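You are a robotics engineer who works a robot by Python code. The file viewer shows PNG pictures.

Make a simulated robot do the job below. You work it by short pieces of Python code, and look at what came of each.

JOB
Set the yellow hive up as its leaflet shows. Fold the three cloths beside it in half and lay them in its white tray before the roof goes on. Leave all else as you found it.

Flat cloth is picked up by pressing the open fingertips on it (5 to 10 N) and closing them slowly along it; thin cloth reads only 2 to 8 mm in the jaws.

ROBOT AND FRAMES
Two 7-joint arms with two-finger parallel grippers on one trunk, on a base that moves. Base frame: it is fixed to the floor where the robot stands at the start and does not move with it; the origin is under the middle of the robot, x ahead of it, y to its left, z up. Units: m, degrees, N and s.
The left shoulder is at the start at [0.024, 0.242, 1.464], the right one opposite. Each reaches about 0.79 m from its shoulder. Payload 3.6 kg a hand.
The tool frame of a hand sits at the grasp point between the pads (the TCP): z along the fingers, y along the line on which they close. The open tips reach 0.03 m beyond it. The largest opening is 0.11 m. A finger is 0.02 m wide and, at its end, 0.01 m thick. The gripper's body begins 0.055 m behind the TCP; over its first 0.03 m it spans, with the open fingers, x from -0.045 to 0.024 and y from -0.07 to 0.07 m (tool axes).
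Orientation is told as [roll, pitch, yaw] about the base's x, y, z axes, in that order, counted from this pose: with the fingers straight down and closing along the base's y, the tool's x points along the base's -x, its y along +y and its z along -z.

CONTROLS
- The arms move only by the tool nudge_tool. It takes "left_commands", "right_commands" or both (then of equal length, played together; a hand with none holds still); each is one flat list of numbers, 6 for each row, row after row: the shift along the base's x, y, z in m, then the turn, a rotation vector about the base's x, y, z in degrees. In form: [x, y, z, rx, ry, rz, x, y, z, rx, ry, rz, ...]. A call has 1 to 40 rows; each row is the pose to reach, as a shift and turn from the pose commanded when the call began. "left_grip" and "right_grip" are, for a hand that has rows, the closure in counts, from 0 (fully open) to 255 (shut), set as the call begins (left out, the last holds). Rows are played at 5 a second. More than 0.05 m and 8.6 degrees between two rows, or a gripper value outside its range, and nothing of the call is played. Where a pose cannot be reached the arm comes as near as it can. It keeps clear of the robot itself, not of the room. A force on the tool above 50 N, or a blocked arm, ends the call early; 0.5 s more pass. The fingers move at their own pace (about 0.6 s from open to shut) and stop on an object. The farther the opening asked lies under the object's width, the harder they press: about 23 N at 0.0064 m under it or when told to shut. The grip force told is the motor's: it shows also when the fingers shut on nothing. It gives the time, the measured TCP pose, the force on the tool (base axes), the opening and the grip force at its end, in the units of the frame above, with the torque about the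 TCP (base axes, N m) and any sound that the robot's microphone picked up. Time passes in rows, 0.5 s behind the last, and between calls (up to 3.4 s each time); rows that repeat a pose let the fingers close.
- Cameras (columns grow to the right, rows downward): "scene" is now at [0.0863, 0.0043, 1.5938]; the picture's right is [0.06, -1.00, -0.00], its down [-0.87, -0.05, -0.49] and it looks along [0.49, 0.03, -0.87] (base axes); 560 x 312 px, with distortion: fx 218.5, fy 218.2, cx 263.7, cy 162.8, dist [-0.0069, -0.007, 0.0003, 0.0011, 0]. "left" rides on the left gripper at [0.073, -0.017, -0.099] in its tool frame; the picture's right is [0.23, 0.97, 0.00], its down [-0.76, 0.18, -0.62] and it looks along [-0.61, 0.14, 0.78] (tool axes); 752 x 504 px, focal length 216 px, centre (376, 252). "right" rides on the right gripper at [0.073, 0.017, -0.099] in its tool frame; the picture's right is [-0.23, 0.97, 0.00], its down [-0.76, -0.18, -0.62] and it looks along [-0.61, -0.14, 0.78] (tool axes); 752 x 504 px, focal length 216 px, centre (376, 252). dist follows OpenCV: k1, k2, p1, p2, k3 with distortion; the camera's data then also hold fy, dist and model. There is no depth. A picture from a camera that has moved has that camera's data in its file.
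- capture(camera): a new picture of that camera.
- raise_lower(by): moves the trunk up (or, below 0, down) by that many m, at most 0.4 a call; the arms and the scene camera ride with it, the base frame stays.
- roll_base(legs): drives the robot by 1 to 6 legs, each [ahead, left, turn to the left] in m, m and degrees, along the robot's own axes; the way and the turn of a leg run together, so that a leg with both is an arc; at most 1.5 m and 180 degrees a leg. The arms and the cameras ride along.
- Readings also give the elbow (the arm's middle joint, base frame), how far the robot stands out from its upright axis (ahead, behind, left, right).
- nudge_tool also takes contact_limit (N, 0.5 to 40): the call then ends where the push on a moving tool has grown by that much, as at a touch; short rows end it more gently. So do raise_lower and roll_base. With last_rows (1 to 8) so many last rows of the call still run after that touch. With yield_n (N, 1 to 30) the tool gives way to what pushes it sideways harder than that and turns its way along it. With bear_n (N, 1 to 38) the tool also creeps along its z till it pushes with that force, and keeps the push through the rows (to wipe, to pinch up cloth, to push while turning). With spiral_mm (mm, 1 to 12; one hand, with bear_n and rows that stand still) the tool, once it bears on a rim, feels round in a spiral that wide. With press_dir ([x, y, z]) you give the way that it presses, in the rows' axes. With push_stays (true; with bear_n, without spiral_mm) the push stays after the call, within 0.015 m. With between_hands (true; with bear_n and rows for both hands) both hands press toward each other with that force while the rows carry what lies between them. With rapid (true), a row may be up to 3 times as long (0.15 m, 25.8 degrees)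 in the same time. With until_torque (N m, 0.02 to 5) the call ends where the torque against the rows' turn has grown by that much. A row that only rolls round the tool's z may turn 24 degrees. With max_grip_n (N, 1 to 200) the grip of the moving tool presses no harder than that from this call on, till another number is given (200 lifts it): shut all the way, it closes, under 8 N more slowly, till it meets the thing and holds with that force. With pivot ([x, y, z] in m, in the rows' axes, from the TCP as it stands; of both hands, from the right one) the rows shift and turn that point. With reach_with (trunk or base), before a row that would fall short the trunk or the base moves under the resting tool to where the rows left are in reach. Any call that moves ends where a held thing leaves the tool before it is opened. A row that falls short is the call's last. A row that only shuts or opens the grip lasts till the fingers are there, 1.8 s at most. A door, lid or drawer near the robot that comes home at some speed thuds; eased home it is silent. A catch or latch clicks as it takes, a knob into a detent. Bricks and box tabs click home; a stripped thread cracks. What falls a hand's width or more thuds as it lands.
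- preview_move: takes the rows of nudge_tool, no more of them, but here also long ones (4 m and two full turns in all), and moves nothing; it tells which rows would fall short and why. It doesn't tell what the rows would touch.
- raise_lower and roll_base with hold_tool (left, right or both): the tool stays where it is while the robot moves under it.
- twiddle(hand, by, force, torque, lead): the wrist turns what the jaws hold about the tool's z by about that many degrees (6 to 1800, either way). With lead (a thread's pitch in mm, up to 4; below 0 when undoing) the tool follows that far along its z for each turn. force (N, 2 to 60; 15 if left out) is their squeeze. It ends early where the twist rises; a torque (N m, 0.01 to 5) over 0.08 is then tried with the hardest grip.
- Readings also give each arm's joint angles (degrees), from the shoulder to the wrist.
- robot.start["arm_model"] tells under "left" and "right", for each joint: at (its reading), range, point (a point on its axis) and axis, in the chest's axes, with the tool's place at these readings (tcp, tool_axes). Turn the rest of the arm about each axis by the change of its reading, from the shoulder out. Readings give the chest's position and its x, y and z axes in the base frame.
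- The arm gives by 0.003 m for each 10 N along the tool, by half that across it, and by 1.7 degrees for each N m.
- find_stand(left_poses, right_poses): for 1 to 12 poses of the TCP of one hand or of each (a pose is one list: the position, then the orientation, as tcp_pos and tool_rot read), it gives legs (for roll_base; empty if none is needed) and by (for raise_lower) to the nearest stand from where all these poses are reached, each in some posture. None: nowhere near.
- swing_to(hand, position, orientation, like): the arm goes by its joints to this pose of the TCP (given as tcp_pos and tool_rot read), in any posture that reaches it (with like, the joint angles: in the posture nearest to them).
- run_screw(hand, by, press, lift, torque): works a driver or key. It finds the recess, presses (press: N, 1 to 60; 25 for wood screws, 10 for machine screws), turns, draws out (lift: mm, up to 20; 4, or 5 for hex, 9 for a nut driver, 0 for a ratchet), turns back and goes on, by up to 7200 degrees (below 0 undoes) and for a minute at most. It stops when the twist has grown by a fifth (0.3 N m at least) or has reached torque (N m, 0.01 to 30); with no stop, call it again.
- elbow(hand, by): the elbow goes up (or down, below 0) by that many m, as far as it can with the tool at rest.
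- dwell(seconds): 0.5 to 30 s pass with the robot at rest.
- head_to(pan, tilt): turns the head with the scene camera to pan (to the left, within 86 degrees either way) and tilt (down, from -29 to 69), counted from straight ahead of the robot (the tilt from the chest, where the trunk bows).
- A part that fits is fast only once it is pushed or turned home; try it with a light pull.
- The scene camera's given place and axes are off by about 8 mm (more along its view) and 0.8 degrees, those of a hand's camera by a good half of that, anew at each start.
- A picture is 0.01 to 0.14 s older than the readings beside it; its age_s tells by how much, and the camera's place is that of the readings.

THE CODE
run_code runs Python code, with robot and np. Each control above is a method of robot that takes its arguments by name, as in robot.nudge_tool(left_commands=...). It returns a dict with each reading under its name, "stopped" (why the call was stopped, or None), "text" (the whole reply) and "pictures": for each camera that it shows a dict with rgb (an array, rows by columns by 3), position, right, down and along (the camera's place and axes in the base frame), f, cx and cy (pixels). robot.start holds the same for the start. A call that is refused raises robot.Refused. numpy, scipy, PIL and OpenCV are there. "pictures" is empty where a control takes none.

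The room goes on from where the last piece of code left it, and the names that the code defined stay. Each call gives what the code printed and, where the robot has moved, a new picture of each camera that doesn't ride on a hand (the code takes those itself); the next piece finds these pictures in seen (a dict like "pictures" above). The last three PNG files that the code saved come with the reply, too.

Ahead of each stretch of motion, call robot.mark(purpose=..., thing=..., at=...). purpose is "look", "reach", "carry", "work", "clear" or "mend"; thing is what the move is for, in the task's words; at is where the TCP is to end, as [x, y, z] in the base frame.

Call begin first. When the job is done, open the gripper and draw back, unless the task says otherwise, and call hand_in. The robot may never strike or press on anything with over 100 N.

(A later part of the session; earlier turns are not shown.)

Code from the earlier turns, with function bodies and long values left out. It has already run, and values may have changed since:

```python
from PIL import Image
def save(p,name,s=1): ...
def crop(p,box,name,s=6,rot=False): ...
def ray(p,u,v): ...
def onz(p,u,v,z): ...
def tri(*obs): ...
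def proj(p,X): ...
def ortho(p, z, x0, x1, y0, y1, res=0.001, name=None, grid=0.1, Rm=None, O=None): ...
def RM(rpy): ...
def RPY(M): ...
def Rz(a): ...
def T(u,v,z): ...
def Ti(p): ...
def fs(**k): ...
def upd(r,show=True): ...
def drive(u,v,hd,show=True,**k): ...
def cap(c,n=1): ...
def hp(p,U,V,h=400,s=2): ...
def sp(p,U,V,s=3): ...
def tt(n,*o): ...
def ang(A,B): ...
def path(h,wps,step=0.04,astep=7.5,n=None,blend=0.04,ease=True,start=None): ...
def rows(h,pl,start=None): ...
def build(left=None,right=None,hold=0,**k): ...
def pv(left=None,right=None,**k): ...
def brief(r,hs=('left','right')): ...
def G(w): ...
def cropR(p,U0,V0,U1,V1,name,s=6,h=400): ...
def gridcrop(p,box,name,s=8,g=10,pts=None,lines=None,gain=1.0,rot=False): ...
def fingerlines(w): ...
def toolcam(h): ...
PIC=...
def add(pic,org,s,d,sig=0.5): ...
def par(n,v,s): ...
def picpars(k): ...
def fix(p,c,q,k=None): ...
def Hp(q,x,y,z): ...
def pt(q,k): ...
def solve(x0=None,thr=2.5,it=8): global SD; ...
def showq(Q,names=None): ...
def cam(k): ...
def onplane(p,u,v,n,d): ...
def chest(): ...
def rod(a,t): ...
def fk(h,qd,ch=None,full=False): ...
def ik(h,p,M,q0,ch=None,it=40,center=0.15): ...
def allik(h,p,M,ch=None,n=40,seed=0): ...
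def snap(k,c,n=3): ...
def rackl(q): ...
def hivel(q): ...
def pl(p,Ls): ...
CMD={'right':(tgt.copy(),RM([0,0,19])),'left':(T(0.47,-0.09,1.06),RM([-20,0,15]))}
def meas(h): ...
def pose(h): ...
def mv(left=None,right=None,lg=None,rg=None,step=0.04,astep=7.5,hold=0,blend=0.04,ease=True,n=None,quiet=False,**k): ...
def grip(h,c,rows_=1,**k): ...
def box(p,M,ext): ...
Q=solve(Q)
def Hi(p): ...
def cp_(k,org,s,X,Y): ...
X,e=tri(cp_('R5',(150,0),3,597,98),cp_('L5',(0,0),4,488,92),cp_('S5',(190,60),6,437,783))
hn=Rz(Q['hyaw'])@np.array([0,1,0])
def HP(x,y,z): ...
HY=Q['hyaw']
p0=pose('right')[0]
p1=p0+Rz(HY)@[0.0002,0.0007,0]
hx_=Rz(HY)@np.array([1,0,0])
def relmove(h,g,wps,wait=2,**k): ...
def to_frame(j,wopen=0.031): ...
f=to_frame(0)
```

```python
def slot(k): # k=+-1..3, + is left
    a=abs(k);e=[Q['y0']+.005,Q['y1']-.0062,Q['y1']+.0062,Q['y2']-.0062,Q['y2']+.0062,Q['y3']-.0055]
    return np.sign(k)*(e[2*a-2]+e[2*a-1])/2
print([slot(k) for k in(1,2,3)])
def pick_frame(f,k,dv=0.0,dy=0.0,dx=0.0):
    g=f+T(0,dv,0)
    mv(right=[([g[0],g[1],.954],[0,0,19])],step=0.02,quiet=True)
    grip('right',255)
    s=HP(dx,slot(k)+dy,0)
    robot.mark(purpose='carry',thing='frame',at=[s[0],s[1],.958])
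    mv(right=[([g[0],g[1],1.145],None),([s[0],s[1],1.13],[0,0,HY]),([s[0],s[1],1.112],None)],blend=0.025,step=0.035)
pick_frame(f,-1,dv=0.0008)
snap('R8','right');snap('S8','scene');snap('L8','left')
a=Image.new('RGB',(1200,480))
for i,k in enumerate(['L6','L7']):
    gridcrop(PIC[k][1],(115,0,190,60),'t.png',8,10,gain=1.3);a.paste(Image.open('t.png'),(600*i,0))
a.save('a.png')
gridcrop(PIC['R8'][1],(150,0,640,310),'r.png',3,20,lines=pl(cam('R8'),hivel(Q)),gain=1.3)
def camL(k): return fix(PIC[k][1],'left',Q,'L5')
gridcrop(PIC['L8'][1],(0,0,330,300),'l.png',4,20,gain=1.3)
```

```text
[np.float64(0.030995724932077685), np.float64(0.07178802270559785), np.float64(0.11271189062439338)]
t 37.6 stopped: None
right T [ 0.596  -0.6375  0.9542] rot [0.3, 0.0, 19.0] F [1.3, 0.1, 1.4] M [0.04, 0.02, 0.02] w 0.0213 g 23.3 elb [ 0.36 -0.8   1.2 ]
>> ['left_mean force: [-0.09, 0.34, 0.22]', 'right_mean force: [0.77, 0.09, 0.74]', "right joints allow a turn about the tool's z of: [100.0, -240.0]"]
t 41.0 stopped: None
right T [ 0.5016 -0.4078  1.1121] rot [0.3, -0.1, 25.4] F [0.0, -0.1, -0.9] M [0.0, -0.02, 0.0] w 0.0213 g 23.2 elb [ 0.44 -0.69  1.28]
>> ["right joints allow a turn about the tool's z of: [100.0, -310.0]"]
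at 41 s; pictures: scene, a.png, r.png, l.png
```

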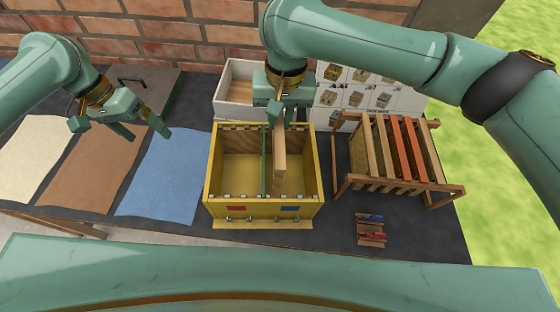

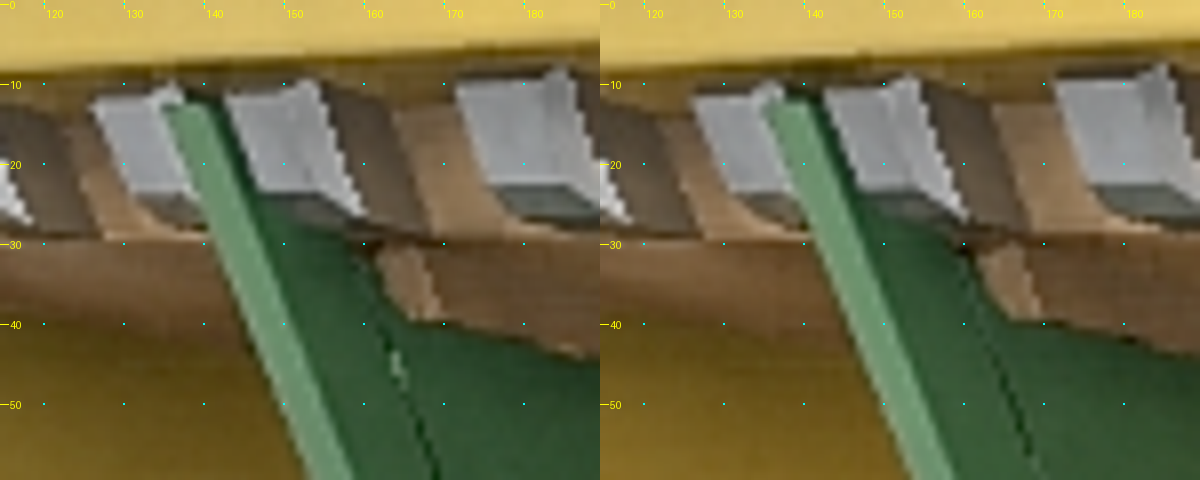

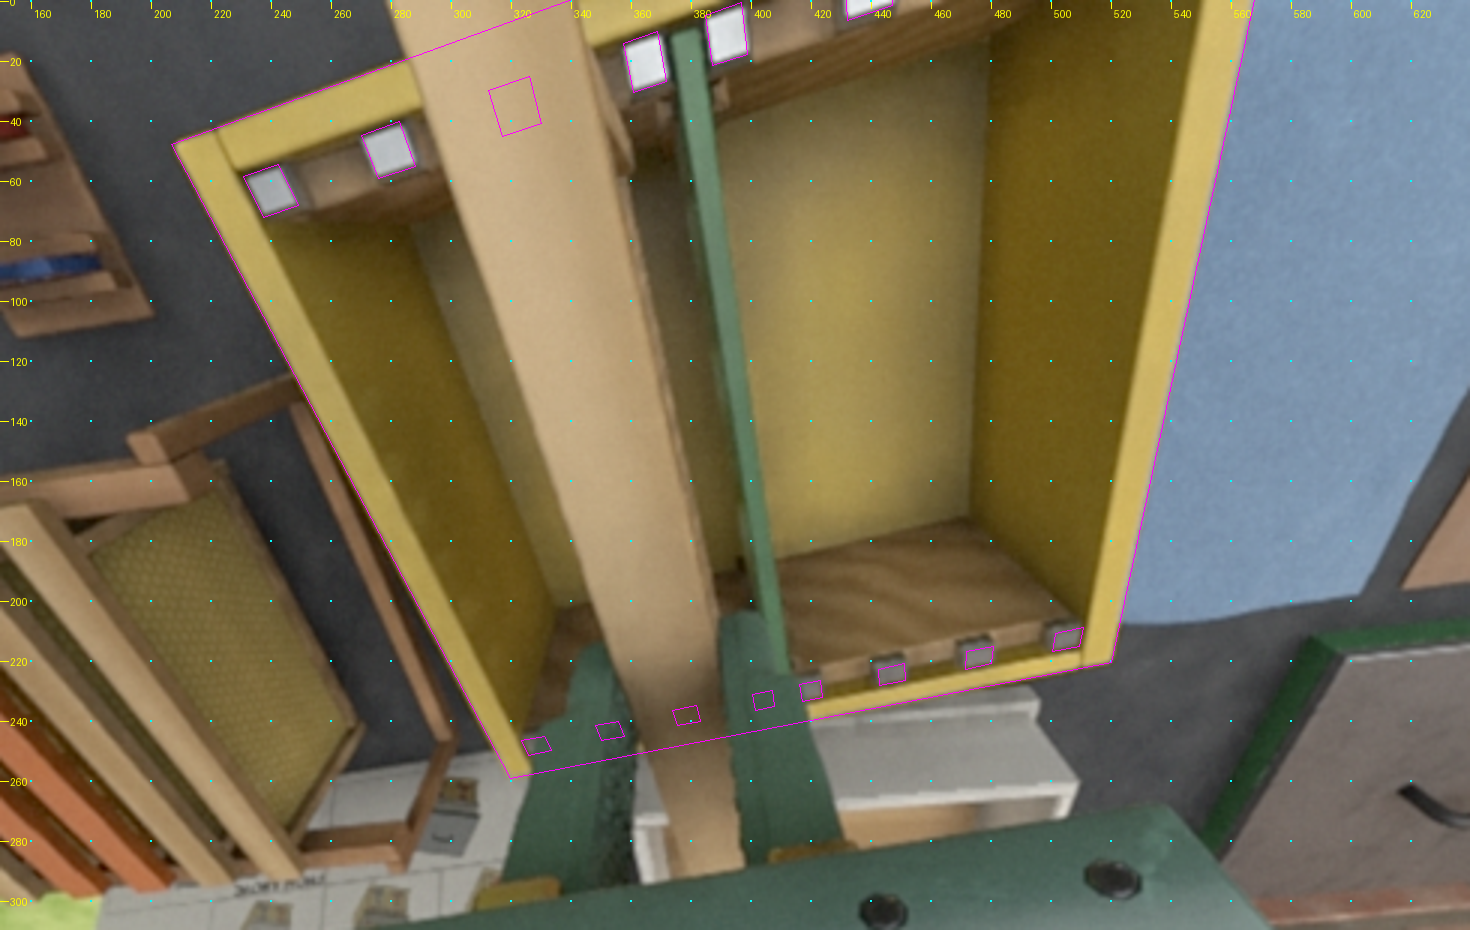

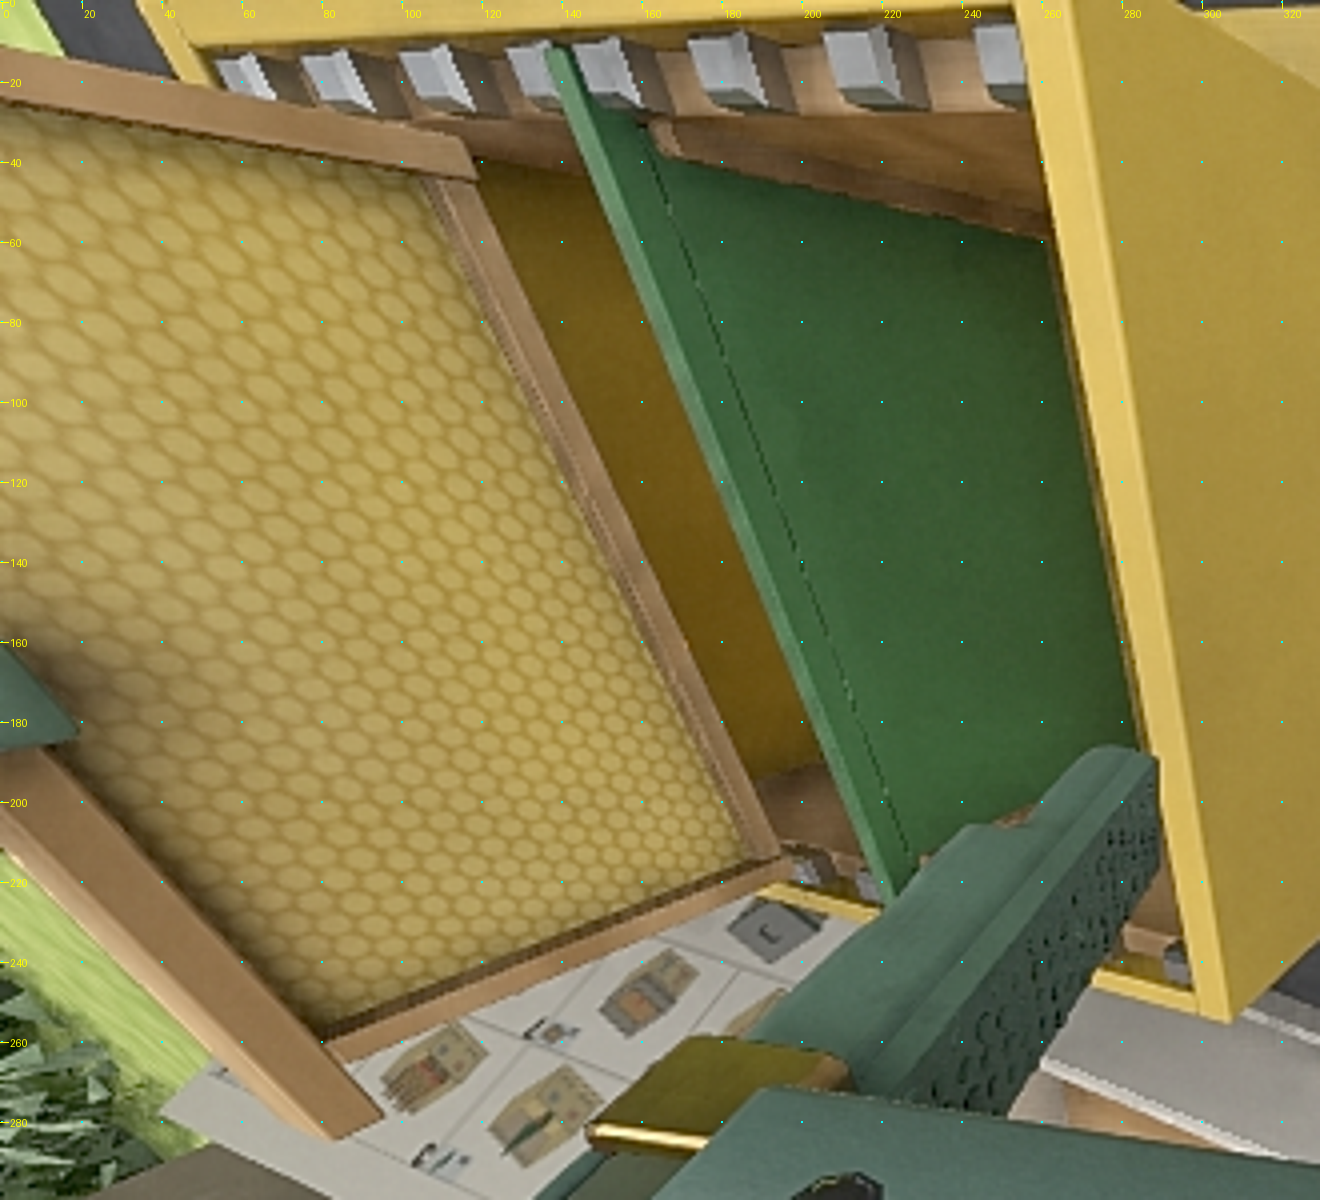

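```python
def cl(k,org,s,X,Y): return (camL(k),org[0]+X/s-.5,org[1]+Y/s-.5)
X,e=tri(cp_('R8',(150,0),3,686,32),cl('L8',(0,0),4,556,49));print('div near top',Hi(X),e)
print('div far top',Hi(onplane(*cp_('S7',(190,90),6,444,207),hx_,hx_@HP(.117,0,0))))
yy=Hi(meas('right')[0])[1]+.0107
for a in[(462,139),(791,876),(382,1116)]: print(Hi(onplane(*cl('L8',(0,0),4,*a),hn,hn@HP(0,yy,0))))
print('tcp',Hi(meas('right')[0]))
```

```text
div near top [-0.1159  0.0007  0.9456] [0.0001, 0.0001]
div far top [ 0.117  -0.0012  0.949 ]
[-0.0977 -0.0204  0.9618]
[ 0.0997 -0.0204  0.9651]
[ 0.1168 -0.0204  1.0875]
tcp [ 0.0011 -0.0311  1.1121]
at 41 s; pictures: none, as the robot has not moved
```

```python
def lower_frame(dx=0,dy=0):
    p=pose('right')[0]+Rz(HY)@[dx,dy,0]
    mv(right=[([p[0],p[1],.982],None)],step=0.025,quiet=True)
    r=mv(right=[([p[0],p[1],.948],None)],step=0.005,ease=False,contact_limit=4)
    return r
lower_frame(-0.0005,0)
snap('S9','scene');snap('L9','left')
gridcrop(PIC['L9'][1],(0,0,330,300),'l.png',4,20,gain=1.3)
```

```text
t 44.5 stopped: stopped in row 6 (right hand): the force on the tool changed by as much as was asked; the commanded pose now lies on the row's line, as far along as the tool got
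right T [ 0.5006 -0.4072  0.9606] rot [0.3, -0.2, 25.5] F [0.4, 0.3, -0.7] M [-0.05, 0.06, -0.01] w 0.0213 g 23.2 elb [ 0.4  -0.68  1.19]
>> ["right joints allow a turn about the tool's z of: [70.0, -270.0]", "stopped in row 6 (right hand): the force on the tool changed by as much as was asked; the commanded pose now lies on the row's line, as far along as the tool got"]
at 45 s; pictures: scene, l.png
```

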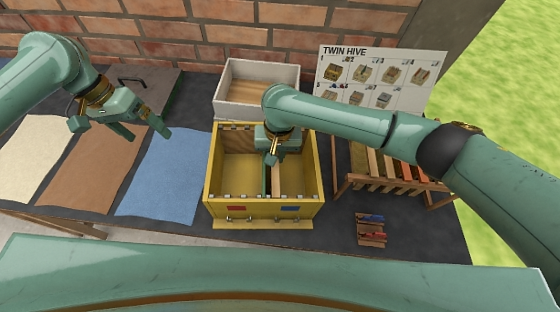

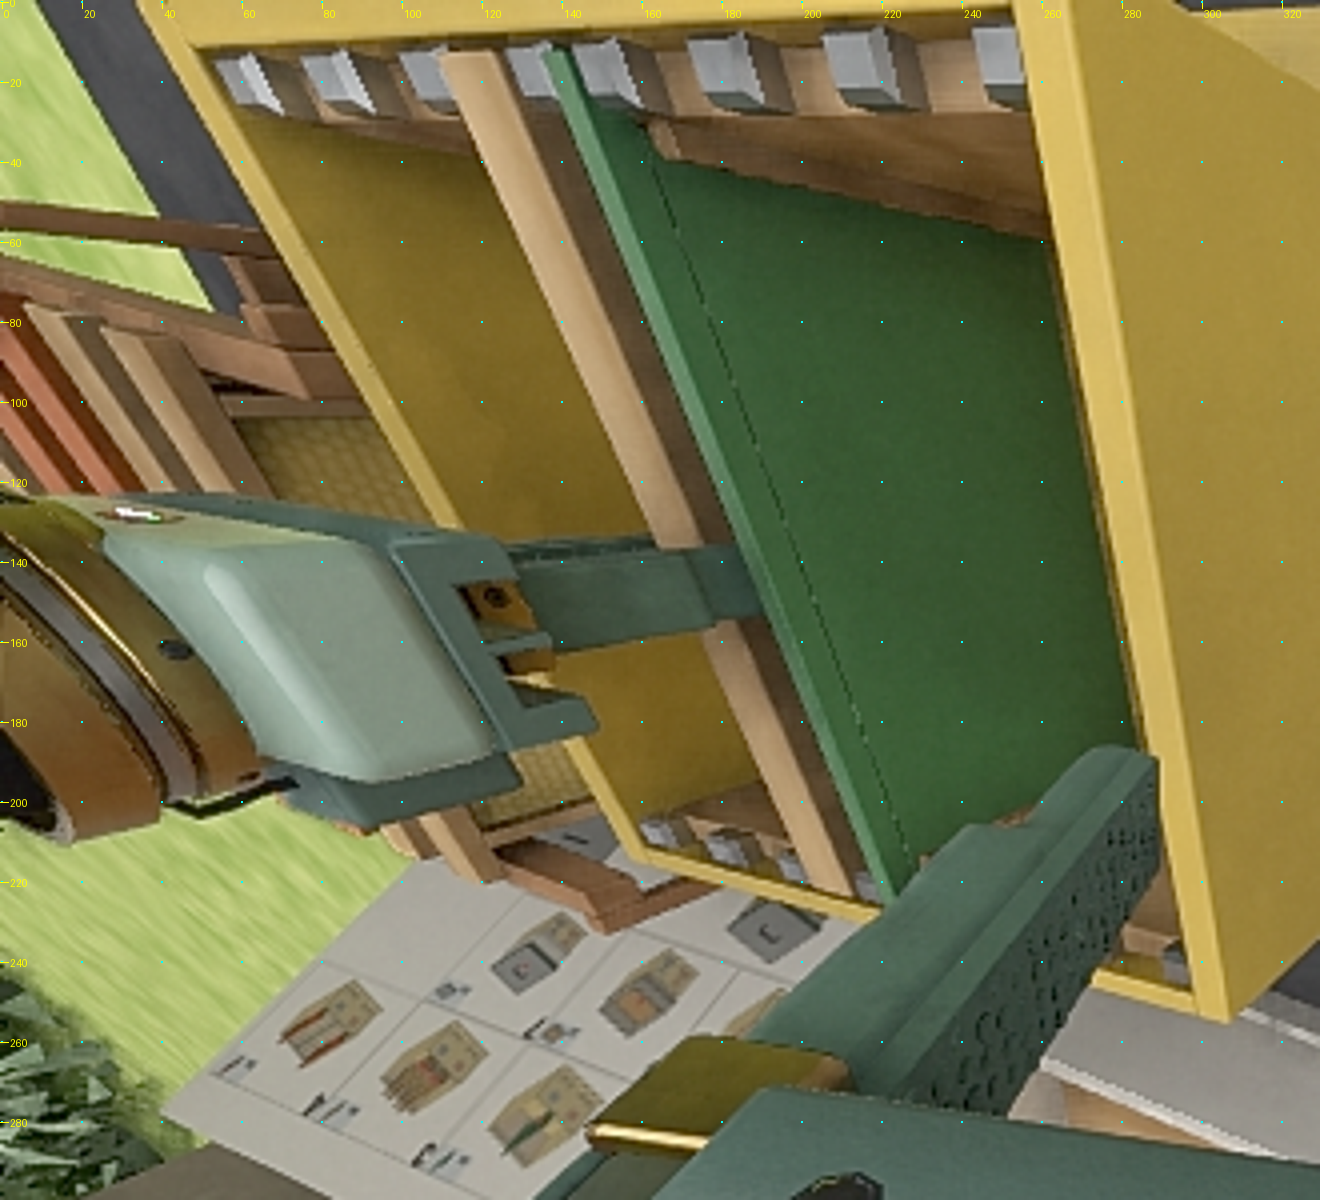

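```python
def fetch(j,k,dv=0.0006,dx=-0.0005,dy=0.0):
    f=pt(Q,'fr %d C C'%j)+T(0,dv,0);p=pose('right')[0];nm=('orange' if j in(3,4) else 'pale')+' frame'
    robot.mark(purpose='reach',thing=nm,at=[f[0],f[1],.954])
    relmove('right',G(0.031),[([p[0],p[1],1.045],None),([f[0],f[1],1.045],[0,0,19]),([f[0],f[1],.954],None)],blend=0.04,step=0.03)
    r=grip('right',255)
    assert 0.019<r['right_gripper_width']<0.024
    s=HP(dx,slot(k)+dy,0)
    robot.mark(purpose='carry',thing=nm,at=[s[0],s[1],.96])
    W=[([f[0],f[1],1.145],None),([s[0],s[1],1.13],[0,0,HY]),([s[0],s[1],1.112],None)]
    t=robot.preview_move(**build(right=W,blend=0.025,step=0.035))['text'];assert 'every row' in t,t
    mv(right=W,blend=0.025,step=0.035)
def check(k):
    snap('Rc','right');snap('Sc','scene');snap('Lc','left')
    gridcrop(PIC['Rc'][1],(150,0,640,310),'r.png',2,20,lines=pl(cam('Rc'),hivel(Q)),gain=1.3)
    s=slot(k);z=meas('right')[0][2]
    Ls=box(HP(0,s,z),Rz(HY),[(-.117,.117),(-.0107,.0107),(-.026,-.014)])+box(HP(0,s,z),Rz(HY),[(-.099,.099),(-.0107,.0107),(-.149,-.026)])
    gridcrop(PIC['Lc'][1],(0,0,400,330),'l.png',3,20,gain=1.3,lines=pl(camL('Lc'),Ls))
    gridcrop(PIC['Sc'][1],(190,80,340,220),'s.png',6,10,gain=1.3,lines=pl(fix(PIC['Sc'][1],'scene',Q,'S5'),Ls))
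fetch(1,-2);check(-2)
```

```text
t 48.9 stopped: None
right T [ 0.5953 -0.6836  0.9537] rot [0.0, 0.2, 19.2] F [-0.1, 0.0, 0.0] M [-0.01, -0.02, 0.01] w 0.0314 g 0.0 elb [ 0.35 -0.83  1.21]
>> ["right joints allow a turn about the tool's z of: [100.0, -230.0]"]
t 49.5 stopped: None
right T [ 0.5955 -0.6837  0.9534] rot [-0.1, 0.2, 18.7] F [0.2, 0.4, 0.2] M [-0.09, 0.02, 0.0] w 0.0213 g 22.8 elb [ 0.35 -0.83  1.21]
>> ['left_mean force: [-0.14, 0.35, 0.05]', 'right_mean force: [0.25, 0.12, 0.25]', "right joints allow a turn about the tool's z of: [100.0, -230.0]"]
t 53.0 stopped: None
right T [ 0.5045 -0.4483  1.1113] rot [-0.1, 0.0, 25.2] F [0.1, 0.1, -1.1] M [-0.01, 0.02, 0.01] w 0.0213 g 23.0 elb [ 0.43 -0.73  1.29]
>> ["right joints allow a turn about the tool's z of: [100.0, -310.0]"]
at 53 s; pictures: scene, r.png, l.png, s.png
```

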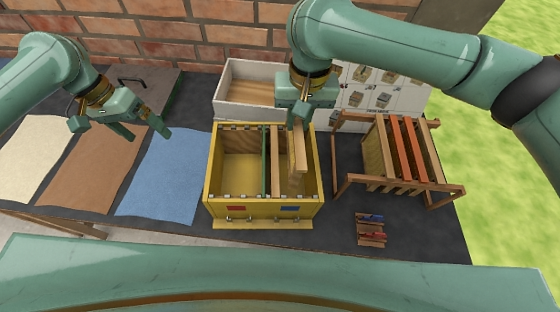

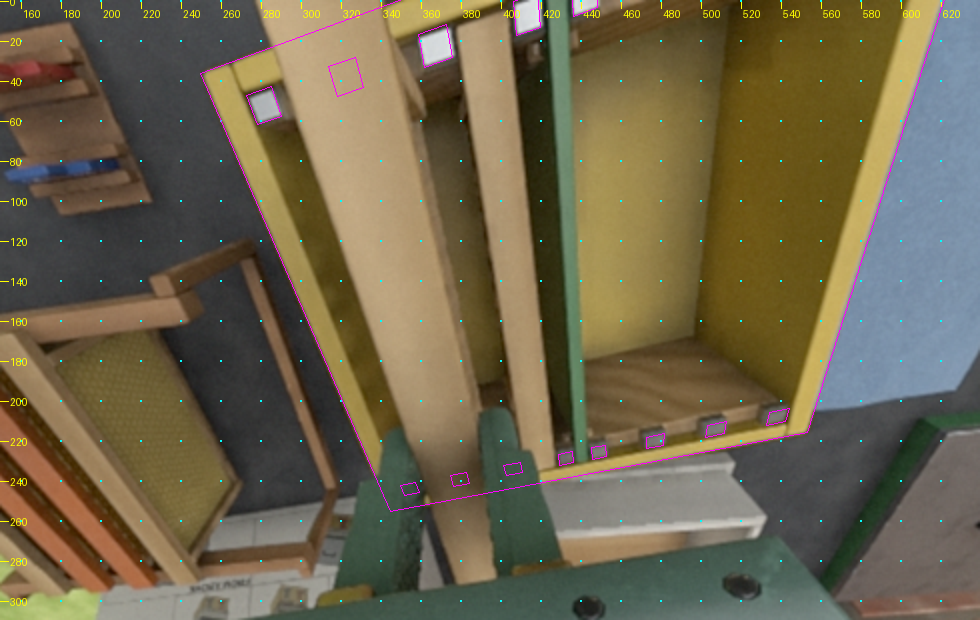

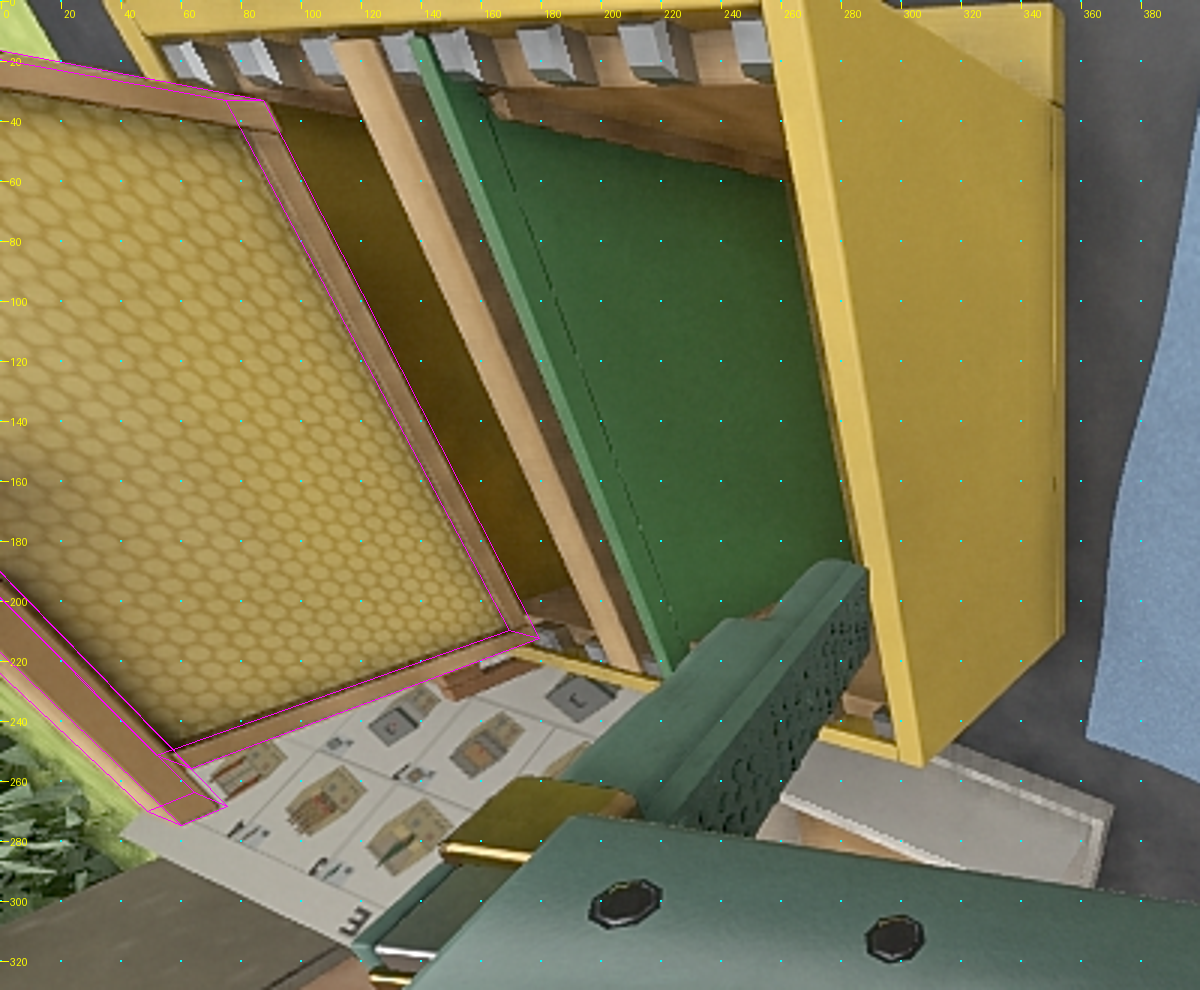

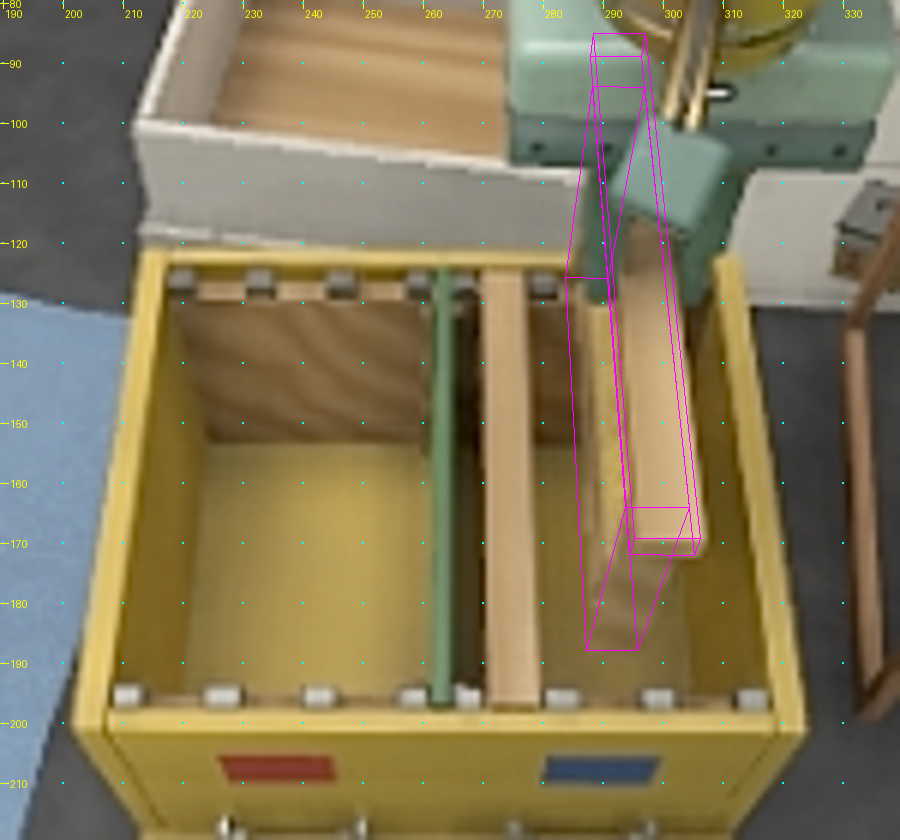

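```python
r=lower_frame(0,0.0003)
assert r['right_tcp_pos'][2]<0.963
fetch(2,1);check(1)
```

```text
t 56.6 stopped: stopped in row 7 (right hand): the force on the tool changed by as much as was asked; the commanded pose now lies on the row's line, as far along as the tool got
right T [ 0.5044 -0.4479  0.9597] rot [-0.1, 0.0, 25.2] F [0.7, 0.6, 0.8] M [-0.1, 0.04, 0.02] w 0.0213 g 22.9 elb [ 0.39 -0.71  1.19]
>> ["right joints allow a turn about the tool's z of: [70.0, -270.0]", "stopped in row 7 (right hand): the force on the tool changed by as much as was asked; the commanded pose now lies on the row's line, as far along as the tool got"]
t 61.0 stopped: None
right T [ 0.5947 -0.7283  0.9539] rot [0.0, 0.1, 19.3] F [0.6, 0.6, -0.1] M [-0.08, 0.08, 0.0] w 0.0314 g 0.2 elb [ 0.34 -0.85  1.22]
>> ["right joints allow a turn about the tool's z of: [110.0, -230.0]"]
t 61.6 stopped: None
right T [ 0.5951 -0.7284  0.954 ] rot [0.0, 0.1, 19.3] F [0.6, 0.1, 0.7] M [-0.11, 0.06, -0.01] w 0.0213 g 22.5 elb [ 0.34 -0.85  1.22]
>> ['left_mean force: [-0.07, 0.28, 0.08]', 'right_mean force: [0.6, 0.32, 0.37]', "right joints allow a turn about the tool's z of: [110.0, -230.0]"]
t 65.9 stopped: None
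right T [ 0.4932 -0.3467  1.1121] rot [0.0, -0.1, 25.8] F [0.5, -0.2, -0.8] M [0.01, 0.06, 0.0] w 0.0213 g 23.3 elb [ 0.44 -0.63  1.29]
>> ["right joints allow a turn about the tool's z of: [100.0, -310.0]"]
at 66 s; pictures: scene, r.png, l.png, s.png
```

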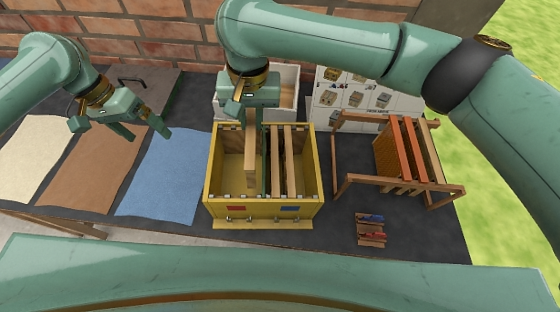

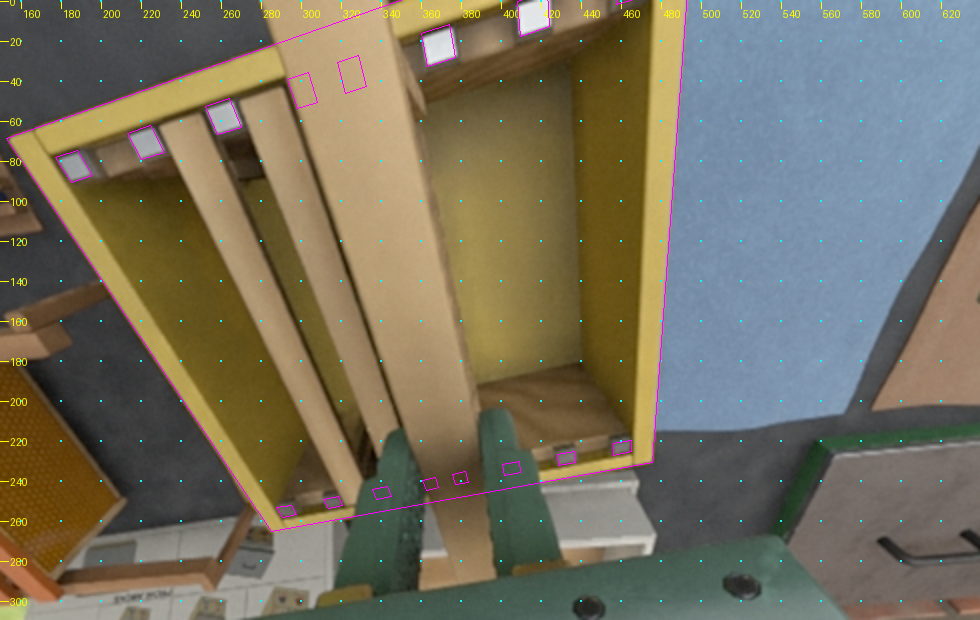

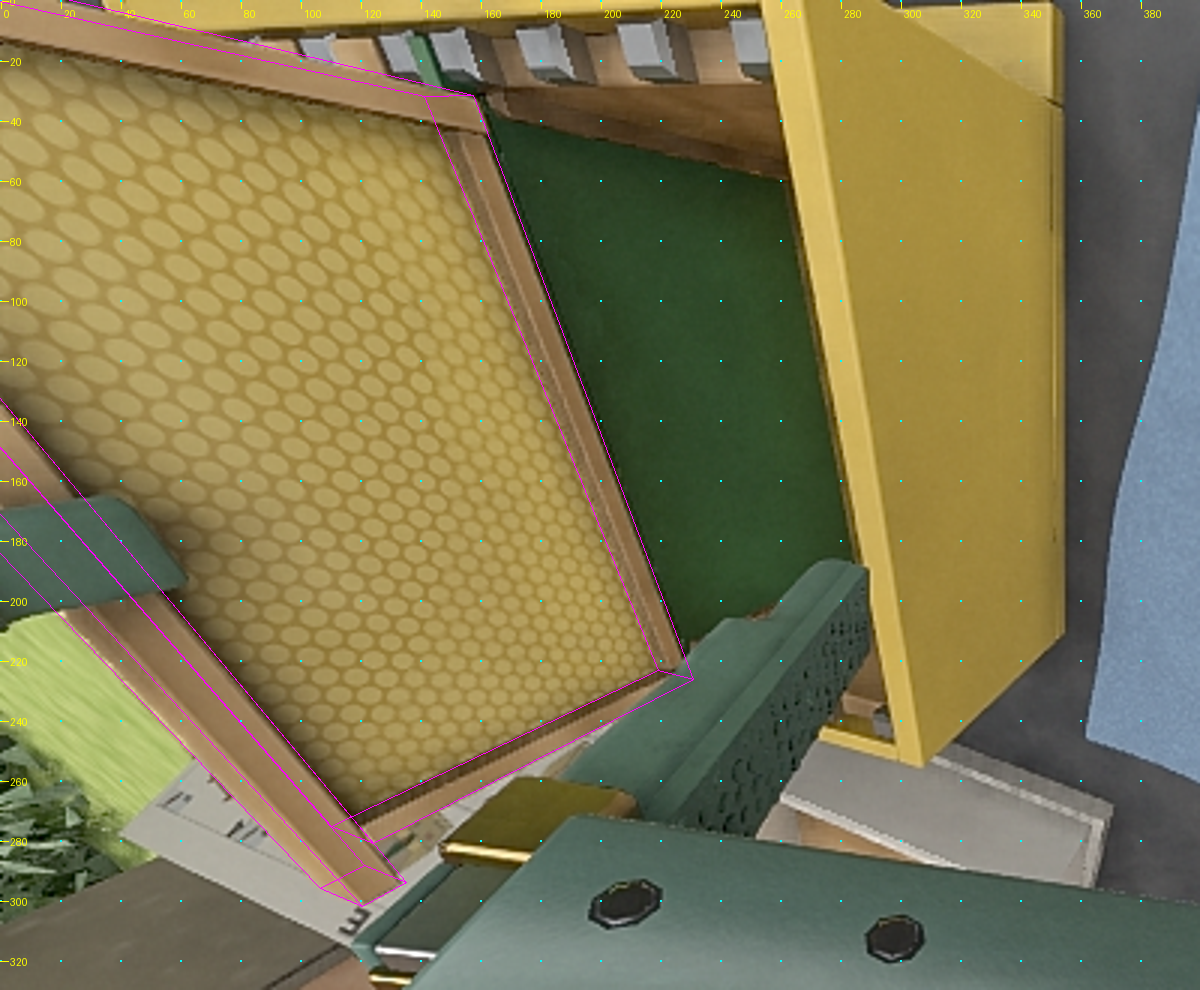

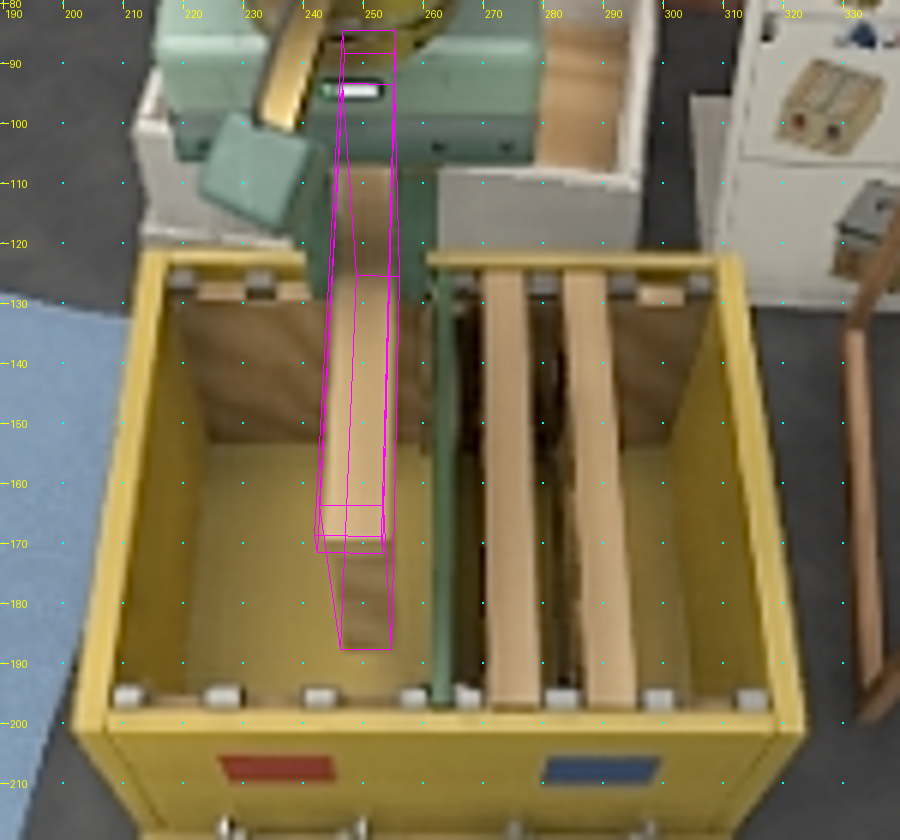

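```python
r=lower_frame(0,0.001)
assert r['right_tcp_pos'][2]<0.963
fetch(5,2,dv=0.0,dy=0.001);check(2)
```

```text
t 69.4 stopped: stopped in row 7 (right hand): the force on the tool changed by as much as was asked; the commanded pose now lies on the row's line, as far along as the tool got
right T [ 0.4921 -0.3452  0.9604] rot [-0.1, -0.1, 25.8] F [-0.2, 0.1, -1.0] M [-0.04, -0.03, -0.02] w 0.0213 g 23.3 elb [ 0.4  -0.62  1.2 ]
>> ["right joints allow a turn about the tool's z of: [70.0, -270.0]", "stopped in row 7 (right hand): the force on the tool changed by as much as was asked; the commanded pose now lies on the row's line, as far along as the tool got"]
t 75.5 stopped: None
right T [ 0.5952 -0.8628  0.9533] rot [0.1, 0.2, 18.8] F [0.4, -0.1, 0.1] M [0.01, 0.07, -0.01] w 0.0314 g 0.1 elb [ 0.32 -0.87  1.24]
>> ["right joints allow a turn about the tool's z of: [140.0, -200.0]"]
t 76.1 stopped: None
right T [ 0.5956 -0.8629  0.9536] rot [0.1, 0.2, 18.8] F [0.2, 0.2, 0.0] M [-0.03, 0.03, -0.01] w 0.0213 g 22.7 elb [ 0.32 -0.87  1.24]
>> ['left_mean force: [-0.2, 0.4, 0.21]', 'right_mean force: [0.33, 0.11, 0.04]', "right joints allow a turn about the tool's z of: [140.0, -200.0]"]
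t 81.4 stopped: None
right T [ 0.4894 -0.305   1.1118] rot [0.2, 0.1, 25.0] F [0.4, -0.1, -0.6] M [0.01, 0.05, 0.0] w 0.0213 g 23.1 elb [ 0.44 -0.59  1.3 ]
>> ["right joints allow a turn about the tool's z of: [100.0, -300.0]"]
at 81 s; pictures: scene, r.png, l.png, s.png
```

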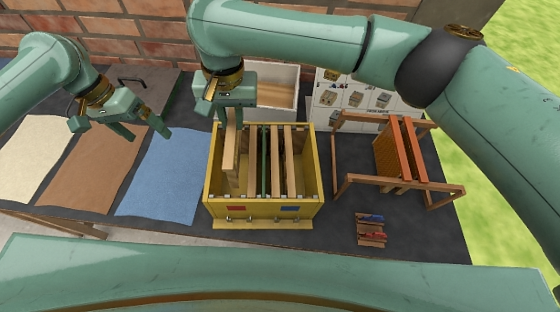

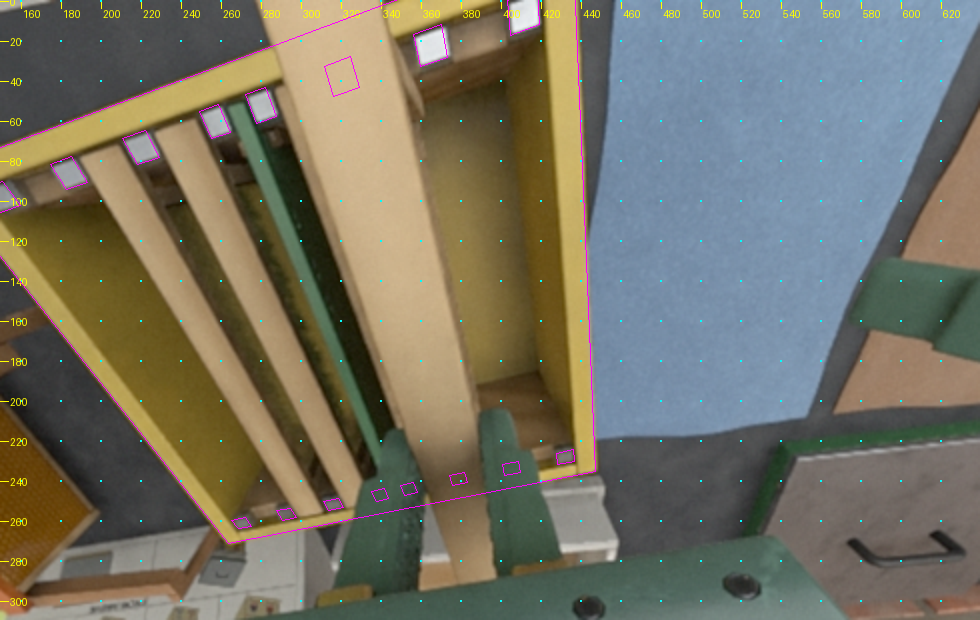

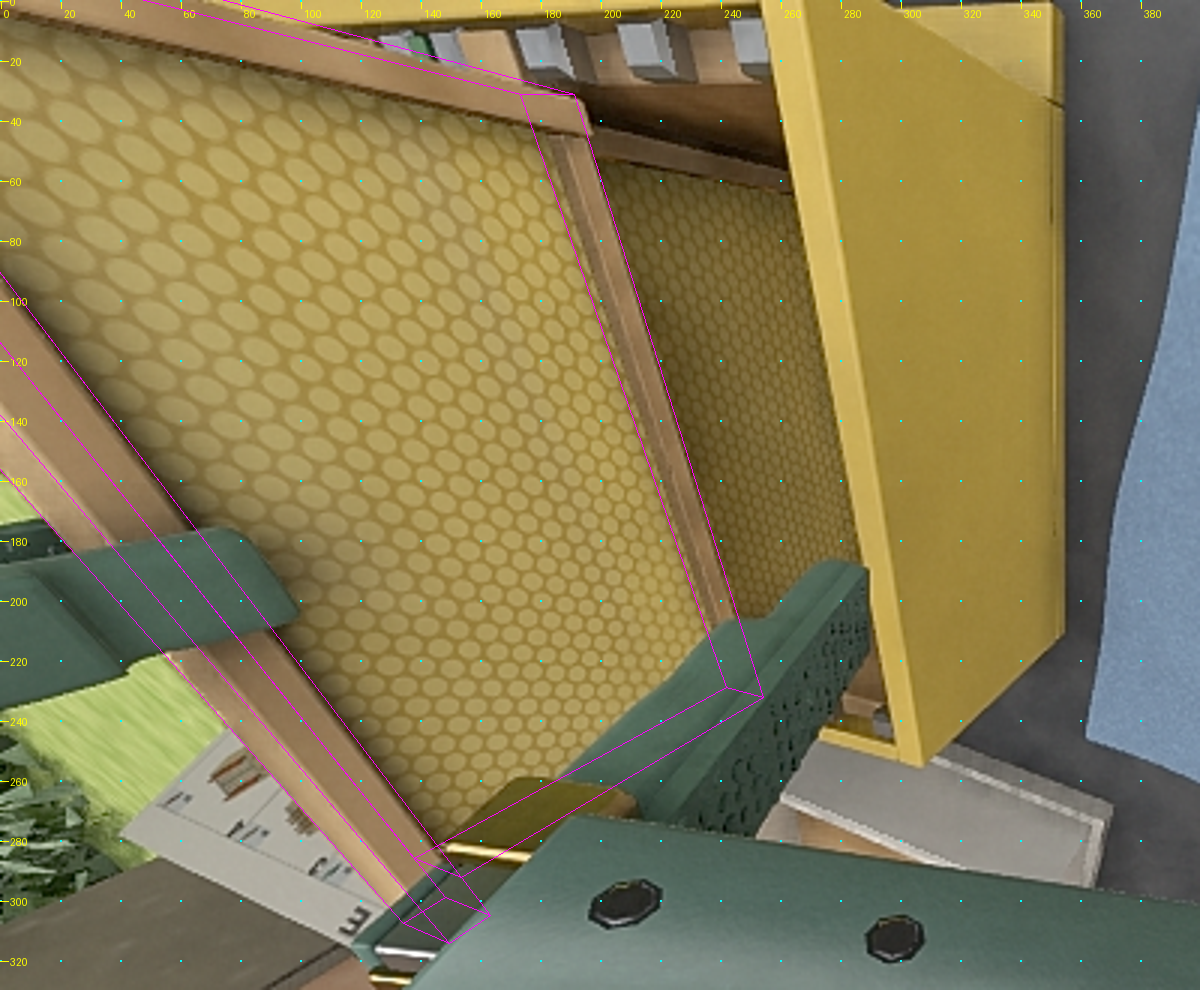

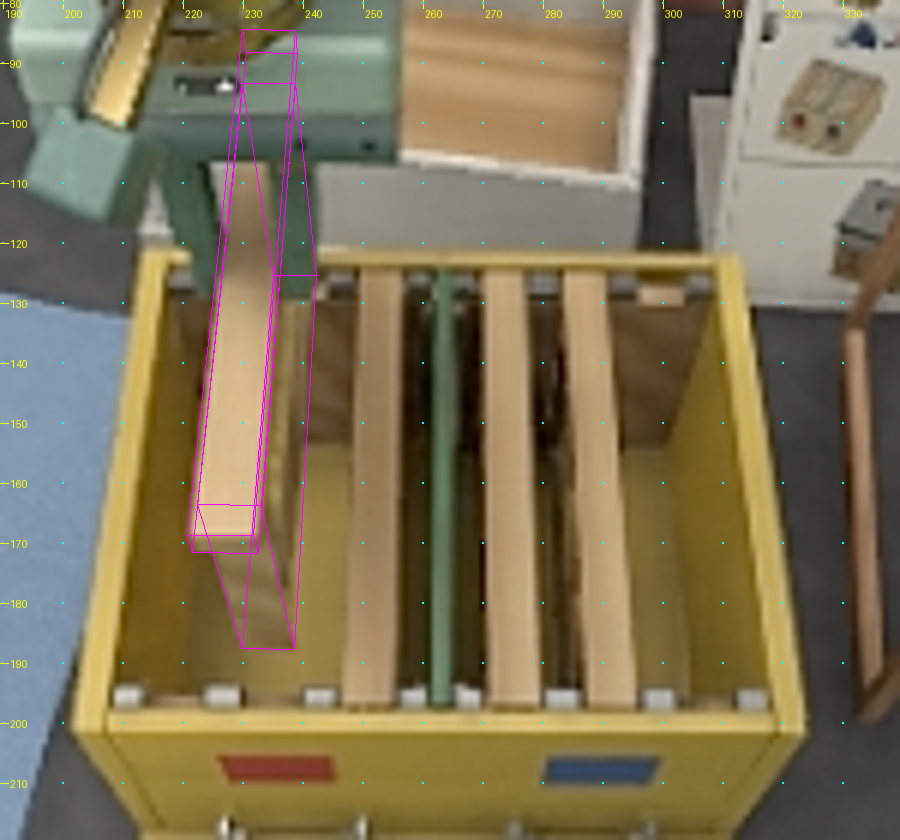

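```python
r=lower_frame(0,0)
assert r['right_tcp_pos'][2]<0.963
fetch(3,3,dv=0.0003,dy=0.0007);check(3)
s=HP(0,slot(3),0);pv(right=[([s[0],s[1],.95],None)])
```

```text
t 85.0 stopped: stopped in row 7 (right hand): the force on the tool changed by as much as was asked; the commanded pose now lies on the row's line, as far along as the tool got
right T [ 0.4891 -0.3049  0.9604] rot [0.2, 0.0, 25.1] F [0.3, 0.7, -1.2] M [-0.04, 0.06, 0.04] w 0.0213 g 22.3 elb [ 0.4  -0.58  1.21]
>> ["right joints allow a turn about the tool's z of: [70.0, -270.0]", "stopped in row 7 (right hand): the force on the tool changed by as much as was asked; the commanded pose now lies on the row's line, as far along as the tool got"]
t 90.6 stopped: None
right T [ 0.595  -0.773   0.9535] rot [-0.1, 0.2, 19.3] F [0.4, 0.1, 0.0] M [-0.01, 0.05, -0.01] w 0.0314 g 0.1 elb [ 0.34 -0.86  1.24]
>> ["right joints allow a turn about the tool's z of: [120.0, -220.0]"]
t 91.2 stopped: None
right T [ 0.595  -0.7731  0.9537] rot [-0.1, 0.1, 19.3] F [-0.3, -0.5, 1.2] M [0.05, 0.01, -0.04] w 0.0217 g 23.3 elb [ 0.34 -0.86  1.24]
>> ['left_mean force: [-0.16, 0.46, 0.38]', 'right_mean force: [0.0, -0.21, 0.86]', "right joints allow a turn about the tool's z of: [120.0, -220.0]"]
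t 96.1 stopped: None
right T [ 0.4839 -0.2641  1.1114] rot [-0.3, 0.0, 25.6] F [0.0, -0.3, -5.2] M [-0.01, 0.01, -0.02] w 0.0218 g 22.7 elb [ 0.42 -0.55  1.31]
>> ["right joints allow a turn about the tool's z of: [90.0, -300.0]"]
every row is in reach
at 96 s; pictures: scene, r.png, l.png, s.png
```

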